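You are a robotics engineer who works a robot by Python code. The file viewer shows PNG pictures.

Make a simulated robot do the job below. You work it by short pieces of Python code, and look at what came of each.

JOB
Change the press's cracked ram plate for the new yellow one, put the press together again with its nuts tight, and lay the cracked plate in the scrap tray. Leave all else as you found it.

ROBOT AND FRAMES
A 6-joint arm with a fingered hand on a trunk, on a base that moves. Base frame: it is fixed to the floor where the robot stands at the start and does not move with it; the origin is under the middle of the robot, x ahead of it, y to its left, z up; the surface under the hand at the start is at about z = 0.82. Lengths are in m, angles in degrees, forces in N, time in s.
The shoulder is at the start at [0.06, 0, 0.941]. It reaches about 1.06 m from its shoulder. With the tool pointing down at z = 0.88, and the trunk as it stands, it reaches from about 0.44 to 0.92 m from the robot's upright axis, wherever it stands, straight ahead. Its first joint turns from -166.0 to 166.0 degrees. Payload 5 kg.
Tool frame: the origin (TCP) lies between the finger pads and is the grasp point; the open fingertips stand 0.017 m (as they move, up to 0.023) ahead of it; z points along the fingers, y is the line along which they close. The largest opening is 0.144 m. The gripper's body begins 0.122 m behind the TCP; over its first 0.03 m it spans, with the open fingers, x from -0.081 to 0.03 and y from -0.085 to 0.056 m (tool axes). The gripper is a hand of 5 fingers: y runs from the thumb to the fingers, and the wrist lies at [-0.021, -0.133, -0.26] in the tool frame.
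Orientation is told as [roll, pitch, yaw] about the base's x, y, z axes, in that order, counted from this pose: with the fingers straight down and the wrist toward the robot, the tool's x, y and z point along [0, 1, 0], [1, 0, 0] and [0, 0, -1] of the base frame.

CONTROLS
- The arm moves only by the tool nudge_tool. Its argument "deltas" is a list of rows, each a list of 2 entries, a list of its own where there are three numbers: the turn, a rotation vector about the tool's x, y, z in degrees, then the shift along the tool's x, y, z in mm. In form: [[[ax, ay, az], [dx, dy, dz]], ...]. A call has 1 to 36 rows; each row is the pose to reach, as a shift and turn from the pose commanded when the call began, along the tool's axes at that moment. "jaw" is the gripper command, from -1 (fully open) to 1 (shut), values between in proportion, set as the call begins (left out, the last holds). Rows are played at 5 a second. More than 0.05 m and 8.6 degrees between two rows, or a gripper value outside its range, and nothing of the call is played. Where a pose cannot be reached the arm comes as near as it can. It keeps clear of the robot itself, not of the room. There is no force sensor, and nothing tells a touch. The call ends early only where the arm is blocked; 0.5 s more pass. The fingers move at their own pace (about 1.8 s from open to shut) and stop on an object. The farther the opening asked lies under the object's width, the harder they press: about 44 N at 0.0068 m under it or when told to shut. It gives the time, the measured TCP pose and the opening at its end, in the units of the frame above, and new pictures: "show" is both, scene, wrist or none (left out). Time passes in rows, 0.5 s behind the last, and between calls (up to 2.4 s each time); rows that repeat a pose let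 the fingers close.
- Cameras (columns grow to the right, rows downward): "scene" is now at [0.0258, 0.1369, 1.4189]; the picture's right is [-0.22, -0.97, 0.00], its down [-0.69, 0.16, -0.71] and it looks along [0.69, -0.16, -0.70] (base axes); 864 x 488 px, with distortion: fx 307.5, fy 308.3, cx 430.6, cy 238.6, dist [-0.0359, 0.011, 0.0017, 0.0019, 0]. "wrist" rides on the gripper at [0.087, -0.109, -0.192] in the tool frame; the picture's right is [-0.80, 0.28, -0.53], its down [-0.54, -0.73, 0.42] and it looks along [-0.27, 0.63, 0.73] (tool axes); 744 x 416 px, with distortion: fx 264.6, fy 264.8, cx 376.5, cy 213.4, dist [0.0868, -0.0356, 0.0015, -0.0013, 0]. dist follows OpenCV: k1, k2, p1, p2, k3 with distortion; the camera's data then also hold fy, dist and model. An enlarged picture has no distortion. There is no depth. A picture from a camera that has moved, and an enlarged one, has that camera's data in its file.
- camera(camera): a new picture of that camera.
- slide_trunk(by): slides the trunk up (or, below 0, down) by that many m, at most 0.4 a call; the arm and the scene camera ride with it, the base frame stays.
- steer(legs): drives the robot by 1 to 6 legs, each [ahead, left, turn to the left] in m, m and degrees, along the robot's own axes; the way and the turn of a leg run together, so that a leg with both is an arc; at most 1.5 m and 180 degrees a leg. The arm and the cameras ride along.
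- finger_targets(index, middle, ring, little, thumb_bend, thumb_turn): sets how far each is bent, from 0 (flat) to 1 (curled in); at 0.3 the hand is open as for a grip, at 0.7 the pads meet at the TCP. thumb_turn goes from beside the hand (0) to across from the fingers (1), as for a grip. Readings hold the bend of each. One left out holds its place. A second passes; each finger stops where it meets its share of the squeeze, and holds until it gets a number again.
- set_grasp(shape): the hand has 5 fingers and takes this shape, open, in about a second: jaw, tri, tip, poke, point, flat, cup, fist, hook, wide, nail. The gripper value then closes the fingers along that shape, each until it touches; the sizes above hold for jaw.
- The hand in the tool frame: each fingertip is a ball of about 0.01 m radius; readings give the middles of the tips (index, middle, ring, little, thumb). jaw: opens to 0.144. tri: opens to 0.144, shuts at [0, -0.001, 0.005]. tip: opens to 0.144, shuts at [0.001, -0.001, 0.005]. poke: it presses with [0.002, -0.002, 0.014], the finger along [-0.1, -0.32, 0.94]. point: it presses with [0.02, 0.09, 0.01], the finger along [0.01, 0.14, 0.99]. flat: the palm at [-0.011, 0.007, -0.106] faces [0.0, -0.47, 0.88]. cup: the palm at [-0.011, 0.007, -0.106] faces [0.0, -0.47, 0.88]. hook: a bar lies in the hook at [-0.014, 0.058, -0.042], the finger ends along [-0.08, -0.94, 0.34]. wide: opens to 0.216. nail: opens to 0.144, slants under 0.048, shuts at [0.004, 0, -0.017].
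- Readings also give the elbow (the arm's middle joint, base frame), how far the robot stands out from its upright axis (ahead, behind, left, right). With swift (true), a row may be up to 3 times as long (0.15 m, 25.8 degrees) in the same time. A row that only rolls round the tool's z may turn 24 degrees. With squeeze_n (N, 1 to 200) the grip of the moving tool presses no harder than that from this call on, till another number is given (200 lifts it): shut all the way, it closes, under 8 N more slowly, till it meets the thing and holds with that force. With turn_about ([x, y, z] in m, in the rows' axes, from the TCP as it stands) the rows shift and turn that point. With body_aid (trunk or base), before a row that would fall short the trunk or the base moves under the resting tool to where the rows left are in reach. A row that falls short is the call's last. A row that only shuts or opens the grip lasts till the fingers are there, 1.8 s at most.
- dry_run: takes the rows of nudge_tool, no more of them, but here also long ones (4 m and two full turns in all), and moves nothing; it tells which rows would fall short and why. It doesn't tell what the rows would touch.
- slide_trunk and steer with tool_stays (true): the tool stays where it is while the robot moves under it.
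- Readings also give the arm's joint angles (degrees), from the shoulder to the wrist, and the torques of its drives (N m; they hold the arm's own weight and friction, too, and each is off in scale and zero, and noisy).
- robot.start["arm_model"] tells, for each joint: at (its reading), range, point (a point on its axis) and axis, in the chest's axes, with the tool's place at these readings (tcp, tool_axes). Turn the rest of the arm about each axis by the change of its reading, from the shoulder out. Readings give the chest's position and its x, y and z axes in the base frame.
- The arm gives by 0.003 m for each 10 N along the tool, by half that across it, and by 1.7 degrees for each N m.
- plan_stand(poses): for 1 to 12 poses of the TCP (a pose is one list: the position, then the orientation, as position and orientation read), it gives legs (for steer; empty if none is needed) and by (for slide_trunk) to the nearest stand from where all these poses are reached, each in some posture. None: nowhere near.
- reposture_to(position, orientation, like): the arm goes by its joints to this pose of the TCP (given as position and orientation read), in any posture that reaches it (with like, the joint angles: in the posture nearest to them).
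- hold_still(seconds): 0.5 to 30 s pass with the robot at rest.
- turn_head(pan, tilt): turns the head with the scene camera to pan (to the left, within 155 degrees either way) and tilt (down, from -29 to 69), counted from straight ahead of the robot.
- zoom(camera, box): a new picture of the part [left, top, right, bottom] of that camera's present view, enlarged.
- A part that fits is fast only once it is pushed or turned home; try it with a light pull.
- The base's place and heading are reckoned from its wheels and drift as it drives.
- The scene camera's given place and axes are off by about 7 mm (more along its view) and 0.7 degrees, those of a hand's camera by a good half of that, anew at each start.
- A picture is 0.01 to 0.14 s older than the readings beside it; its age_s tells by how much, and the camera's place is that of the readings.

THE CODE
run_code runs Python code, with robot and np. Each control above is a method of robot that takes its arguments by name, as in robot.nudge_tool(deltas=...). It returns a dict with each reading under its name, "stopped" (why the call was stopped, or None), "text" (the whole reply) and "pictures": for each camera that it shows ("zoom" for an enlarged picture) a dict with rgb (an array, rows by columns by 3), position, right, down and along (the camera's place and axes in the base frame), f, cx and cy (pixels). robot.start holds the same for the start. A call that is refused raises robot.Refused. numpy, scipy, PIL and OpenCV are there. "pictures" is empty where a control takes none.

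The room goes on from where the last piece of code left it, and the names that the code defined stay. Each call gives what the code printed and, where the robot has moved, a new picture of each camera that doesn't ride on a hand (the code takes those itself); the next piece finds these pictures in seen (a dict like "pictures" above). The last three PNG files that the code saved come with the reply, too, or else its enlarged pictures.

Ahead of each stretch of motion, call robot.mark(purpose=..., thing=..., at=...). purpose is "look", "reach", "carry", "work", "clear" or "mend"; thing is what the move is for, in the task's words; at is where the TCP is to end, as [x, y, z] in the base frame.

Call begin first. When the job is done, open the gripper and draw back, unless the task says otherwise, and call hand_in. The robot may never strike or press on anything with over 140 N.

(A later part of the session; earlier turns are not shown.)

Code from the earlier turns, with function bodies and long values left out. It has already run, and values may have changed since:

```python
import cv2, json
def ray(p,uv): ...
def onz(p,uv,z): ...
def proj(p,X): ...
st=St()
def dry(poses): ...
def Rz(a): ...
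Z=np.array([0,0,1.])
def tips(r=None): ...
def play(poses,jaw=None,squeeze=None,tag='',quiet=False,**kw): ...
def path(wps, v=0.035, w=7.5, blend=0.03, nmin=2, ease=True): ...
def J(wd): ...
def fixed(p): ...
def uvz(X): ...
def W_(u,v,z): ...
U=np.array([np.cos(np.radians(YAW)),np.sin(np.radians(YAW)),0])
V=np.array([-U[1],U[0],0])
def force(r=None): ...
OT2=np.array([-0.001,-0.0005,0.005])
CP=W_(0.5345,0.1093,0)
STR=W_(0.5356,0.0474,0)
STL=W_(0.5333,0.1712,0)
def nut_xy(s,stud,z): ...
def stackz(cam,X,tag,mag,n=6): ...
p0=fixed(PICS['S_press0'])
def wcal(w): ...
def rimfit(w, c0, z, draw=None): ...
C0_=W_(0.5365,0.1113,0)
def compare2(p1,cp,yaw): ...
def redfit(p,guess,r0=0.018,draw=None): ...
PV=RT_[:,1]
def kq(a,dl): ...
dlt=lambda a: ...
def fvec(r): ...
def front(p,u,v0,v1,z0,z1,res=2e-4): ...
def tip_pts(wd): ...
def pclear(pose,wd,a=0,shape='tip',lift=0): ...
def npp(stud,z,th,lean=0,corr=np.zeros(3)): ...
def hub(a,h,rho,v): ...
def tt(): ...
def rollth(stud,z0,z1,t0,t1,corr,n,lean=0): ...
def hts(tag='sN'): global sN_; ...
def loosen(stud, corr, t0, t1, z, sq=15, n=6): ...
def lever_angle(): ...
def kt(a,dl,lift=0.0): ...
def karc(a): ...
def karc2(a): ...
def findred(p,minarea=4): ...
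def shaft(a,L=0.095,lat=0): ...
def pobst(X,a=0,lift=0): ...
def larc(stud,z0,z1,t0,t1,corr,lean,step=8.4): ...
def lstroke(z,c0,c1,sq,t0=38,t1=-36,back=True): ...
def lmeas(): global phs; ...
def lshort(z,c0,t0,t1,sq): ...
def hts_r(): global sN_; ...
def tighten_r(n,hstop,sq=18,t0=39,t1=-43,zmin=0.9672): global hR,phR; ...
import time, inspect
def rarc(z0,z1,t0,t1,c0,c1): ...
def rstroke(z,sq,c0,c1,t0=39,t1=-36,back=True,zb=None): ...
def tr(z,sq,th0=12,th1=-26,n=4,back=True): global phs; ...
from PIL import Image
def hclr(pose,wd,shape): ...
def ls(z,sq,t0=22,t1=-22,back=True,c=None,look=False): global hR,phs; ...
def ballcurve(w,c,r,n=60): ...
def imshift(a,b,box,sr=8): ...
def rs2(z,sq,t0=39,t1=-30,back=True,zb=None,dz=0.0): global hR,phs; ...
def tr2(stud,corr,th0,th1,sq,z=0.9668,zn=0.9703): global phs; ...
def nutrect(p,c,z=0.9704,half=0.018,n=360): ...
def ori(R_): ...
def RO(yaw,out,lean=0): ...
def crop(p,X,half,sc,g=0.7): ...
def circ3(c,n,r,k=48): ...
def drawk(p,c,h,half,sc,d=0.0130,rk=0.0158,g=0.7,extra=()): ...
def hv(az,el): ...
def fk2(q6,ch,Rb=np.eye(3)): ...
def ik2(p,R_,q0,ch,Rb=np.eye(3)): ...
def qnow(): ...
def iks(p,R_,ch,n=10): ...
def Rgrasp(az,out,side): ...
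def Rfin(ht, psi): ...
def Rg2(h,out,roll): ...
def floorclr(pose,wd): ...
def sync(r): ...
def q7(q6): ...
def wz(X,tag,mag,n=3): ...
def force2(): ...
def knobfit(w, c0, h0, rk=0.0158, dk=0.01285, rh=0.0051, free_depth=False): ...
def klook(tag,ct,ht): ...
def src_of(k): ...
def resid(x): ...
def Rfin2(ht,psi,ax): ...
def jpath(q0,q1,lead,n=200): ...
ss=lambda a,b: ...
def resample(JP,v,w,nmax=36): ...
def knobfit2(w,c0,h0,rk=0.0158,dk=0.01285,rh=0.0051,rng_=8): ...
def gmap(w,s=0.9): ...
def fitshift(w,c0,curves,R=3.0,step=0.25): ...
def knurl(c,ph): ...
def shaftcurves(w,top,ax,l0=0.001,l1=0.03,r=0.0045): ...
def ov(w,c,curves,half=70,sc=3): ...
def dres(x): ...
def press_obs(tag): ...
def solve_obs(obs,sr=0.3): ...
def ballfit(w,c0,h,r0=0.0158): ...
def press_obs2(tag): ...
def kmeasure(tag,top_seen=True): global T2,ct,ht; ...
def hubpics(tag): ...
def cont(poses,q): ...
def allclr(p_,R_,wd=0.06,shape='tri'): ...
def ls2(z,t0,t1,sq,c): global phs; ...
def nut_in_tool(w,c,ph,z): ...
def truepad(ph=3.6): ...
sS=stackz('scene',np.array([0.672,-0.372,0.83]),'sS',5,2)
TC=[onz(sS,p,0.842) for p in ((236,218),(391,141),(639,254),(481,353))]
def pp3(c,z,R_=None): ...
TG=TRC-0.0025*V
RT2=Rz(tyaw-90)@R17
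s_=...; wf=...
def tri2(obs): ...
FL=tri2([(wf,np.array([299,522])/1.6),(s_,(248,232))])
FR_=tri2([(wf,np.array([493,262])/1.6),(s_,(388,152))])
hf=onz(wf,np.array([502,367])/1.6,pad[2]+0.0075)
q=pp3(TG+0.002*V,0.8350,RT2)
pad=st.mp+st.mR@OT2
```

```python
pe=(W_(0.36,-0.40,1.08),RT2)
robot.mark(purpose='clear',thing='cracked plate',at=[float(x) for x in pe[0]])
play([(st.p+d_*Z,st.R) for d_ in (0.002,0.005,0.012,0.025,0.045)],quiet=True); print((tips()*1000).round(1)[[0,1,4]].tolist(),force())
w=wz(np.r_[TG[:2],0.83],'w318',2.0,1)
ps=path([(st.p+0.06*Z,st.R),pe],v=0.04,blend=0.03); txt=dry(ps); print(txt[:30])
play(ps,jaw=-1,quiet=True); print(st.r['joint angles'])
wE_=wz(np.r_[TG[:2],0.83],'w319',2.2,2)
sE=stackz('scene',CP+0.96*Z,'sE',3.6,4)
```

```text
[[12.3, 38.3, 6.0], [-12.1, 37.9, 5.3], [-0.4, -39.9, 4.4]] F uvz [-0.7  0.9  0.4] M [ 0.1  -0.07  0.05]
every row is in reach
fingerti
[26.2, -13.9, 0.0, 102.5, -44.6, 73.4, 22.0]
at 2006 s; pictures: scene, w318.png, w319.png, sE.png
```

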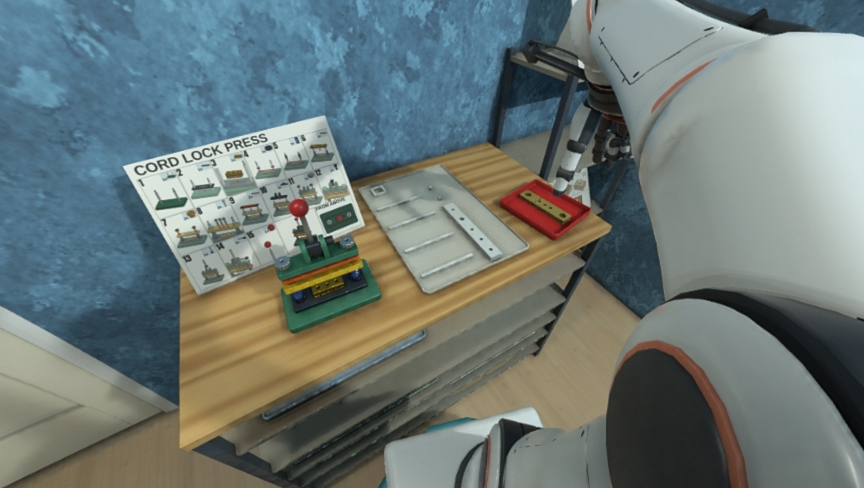

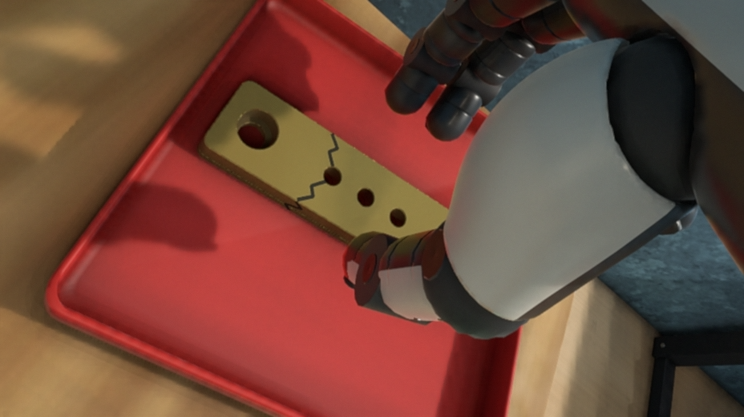

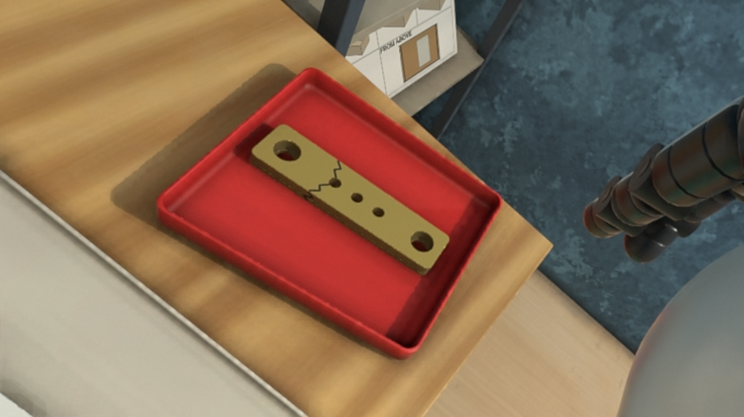

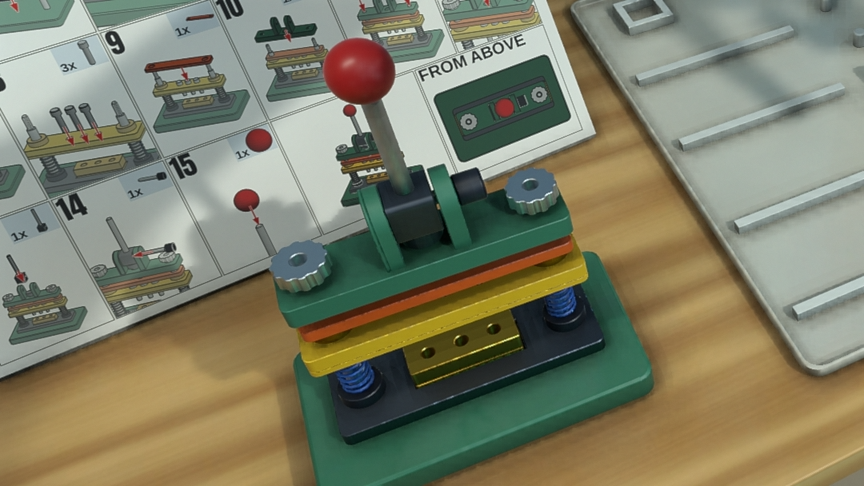

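```python
print(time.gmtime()[3:5])
s5=stackz('scene',CP+0.92*Z,'s5',5.0,6); cs=[]
for g in (STL,STR):
    c=nut_xy(s5,g-0.0025*V,0.9704); c,ph=rimfit(s5,c,0.9704); cs.append(c); print(uvz(c).round(4),'phase %.1f'%ph)
cpn=np.mean(cs,0); yw=np.degrees(np.arctan2(*uvz(cs[0]-cs[1])[[0,1]])); print('press shift mm',(uvz(cpn-C0_)*1000).round(1),'turn',-yw)
try: compare2(s5,cpn,-yw)
except Exception as e_x: print('cmp',e_x)
sk=stackz('scene',cpn+1.03*Z,'sk',6,4)
o,d,an=redfit(sk,cpn+1.074*Z); t=((cpn-o)@PV)/(d@PV) if abs(d@PV)>0.2 else None
Xk=min((o+d*t_ for t_ in np.arange(0.4,0.8,0.0001)),key=lambda X:np.linalg.norm((X-cpn)[:2])); print('knob now',uvz(Xk-cpn).round(4))
S0p=fixed(robot.start['pictures']['scene']); sN0=fixed(robot.camera(camera='scene')['pictures']['scene'])
Image.fromarray(np.vstack([S0p['rgb'][90:380,100:660],sN0['rgb'][90:380,100:660]])).resize((1120,1160),Image.BICUBIC).save('a.png')
Image.fromarray(np.vstack([p0['rgb'],s5['rgb']])).save('b.png')
```

```text
(20, 15)
[0.5366 0.1632 0.    ] phase 4.9
[0.5283 0.04   0.    ] phase 21.4
press shift mm [-4.1 -9.7  0. ] turn -3.8353498968433346
dieFR [0.3  0.21] 0.99
baseFR [ 0.78 -0.35] 0.92
dieFL [-0.76  0.04] 0.96
baseRL [-3.  3.] 0.72
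washL [-0.7   0.64] 0.98
rigid [-0.14  0.32] 0.5 res [ 0.24 -0.07 -0.07  0.22 -0.04  0.08  0.   -0.36]
nutL apparent dz -0.19 lat [ 0.05 -0.31] q 0.96
nutR apparent dz 0.10 lat [-0.04 -0.44] q 0.98
headFL apparent dz 0.32 lat [ 0.08 -0.39] q 0.97
headFR apparent dz 0.61 lat [-0.04 -0.3 ] q 0.98
earL apparent dz 0.49 lat [-0.01  0.18] q 0.98
earR apparent dz 0.51 lat [0.   0.19] q 0.98
orangeFL apparent dz -0.72 lat [ 0.21 -1.04] q 0.90
orangeFR apparent dz -0.40 lat [-0.09 -0.66] q 0.95
knob now [0.     0.001  1.0744]
Traceback (most recent call last):
  File "code580", line 11, in <module>
    S0p=fixed(robot.start['pictures']['scene']); sN0=fixed(robot.camera(camera='scene')['pictures']['scene'])
                                                     ~~~~~^^^^^^^^^^^^^^^^^^^^^^^^^^^^^^^^^^^^^^^^^^^^^^^^^^^
  File "code13", line 59, in fixed
    if s['cam']==p['cam'] and np.allclose(s['pos'],p['position'],atol=6e-5) and np.allclose(s['R'],camR(p),atol=2e-4): best=s
                 ~^^^^^^^
KeyError: 'cam'
at 2015 s; pictures: s5.png, sk.png
```

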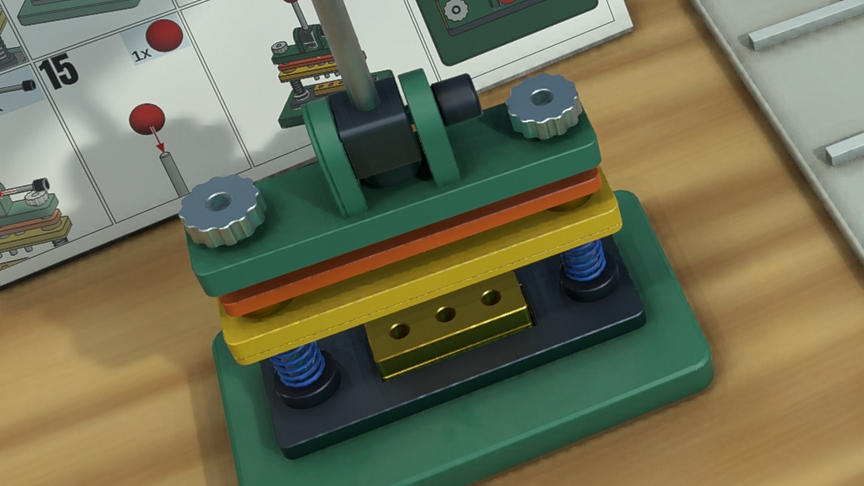

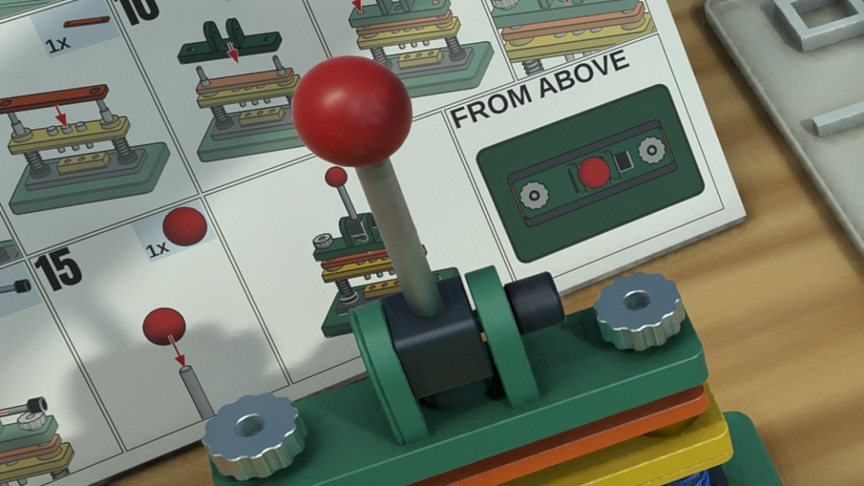

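```python
a0=robot.start['pictures']['scene']['rgb']; a1=robot.camera(camera='scene')['pictures']['scene']['rgb']
Image.fromarray(np.vstack([a0[90:380,100:660],a1[90:380,100:660]])).resize((1120,1160),Image.BICUBIC).save('a.png')
Rm=Rz(-yw)
def viewat(p,c,Rm_,z,half=0.05,n=500):
    a=np.linspace(half,-half,n); A_,B_=np.meshgrid(a,a,indexing='ij'); X=c+z*Z+A_[...,None]*(Rm_@U)+B_[...,None]*(Rm_@V); uv=proj(p,X.reshape(-1,3)).reshape(n,n,2).astype(np.float32)
    return (255*(cv2.remap(p['rgb'],uv[...,0],uv[...,1],cv2.INTER_CUBIC)/255.)**0.7).astype(np.uint8)
Image.fromarray(np.vstack([np.hstack([viewat(p0,C0_,np.eye(3),0.985),viewat(s5,cpn,Rm,0.985)]),np.hstack([viewat(p0,C0_-0.02*U,np.eye(3),0.905,0.1),viewat(s5,cpn-0.02*(Rm@U),Rm,0.905,0.1)])])).save('b.png')
```

```text
at 2017 s; pictures: a.png, b.png
```

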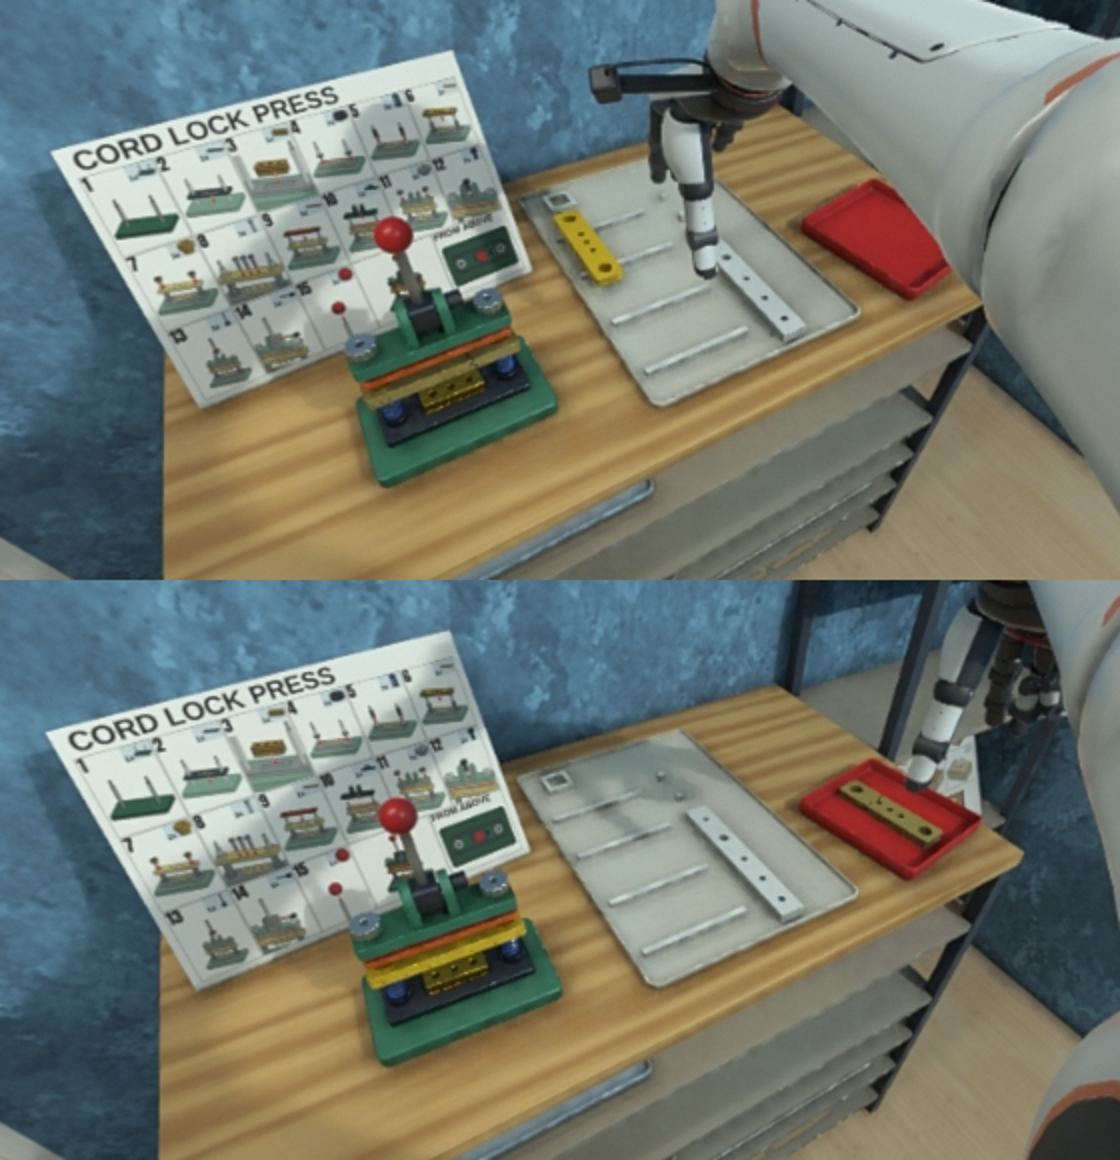

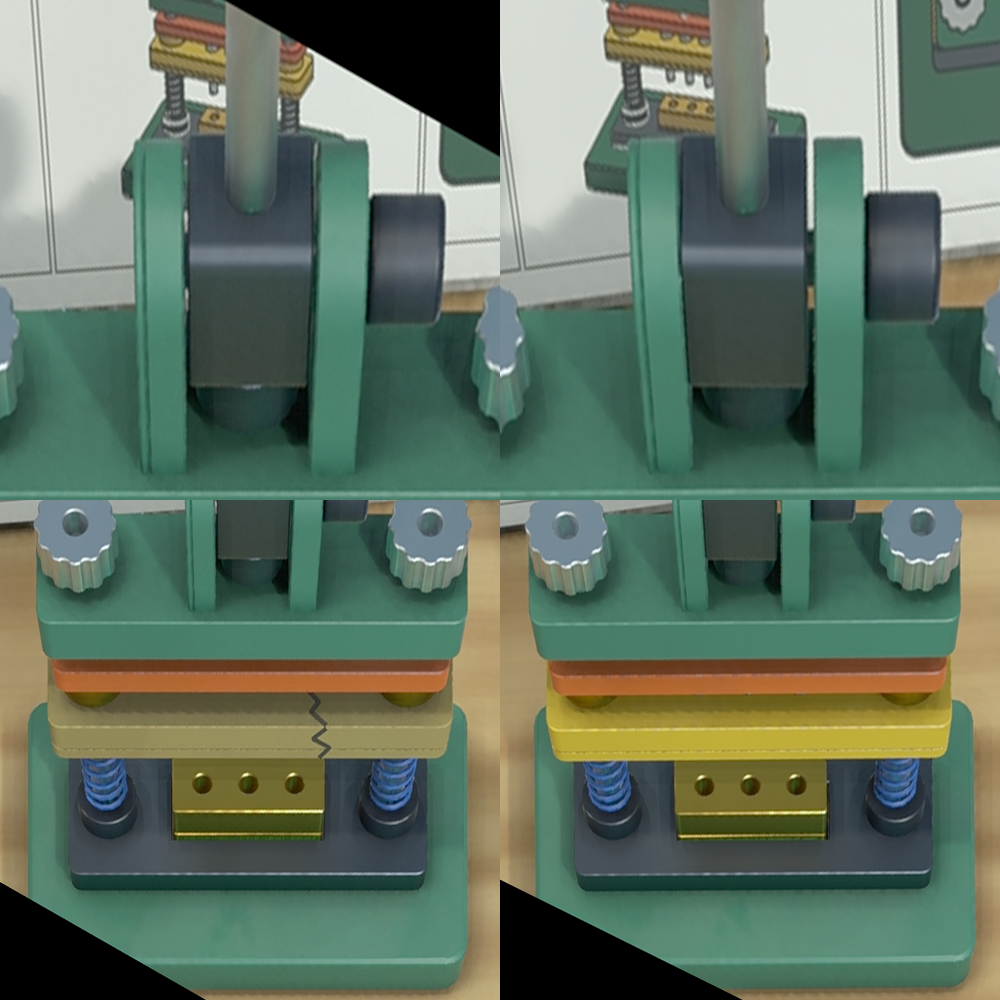

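Request:
hand_in()

```text
Handed in.
```

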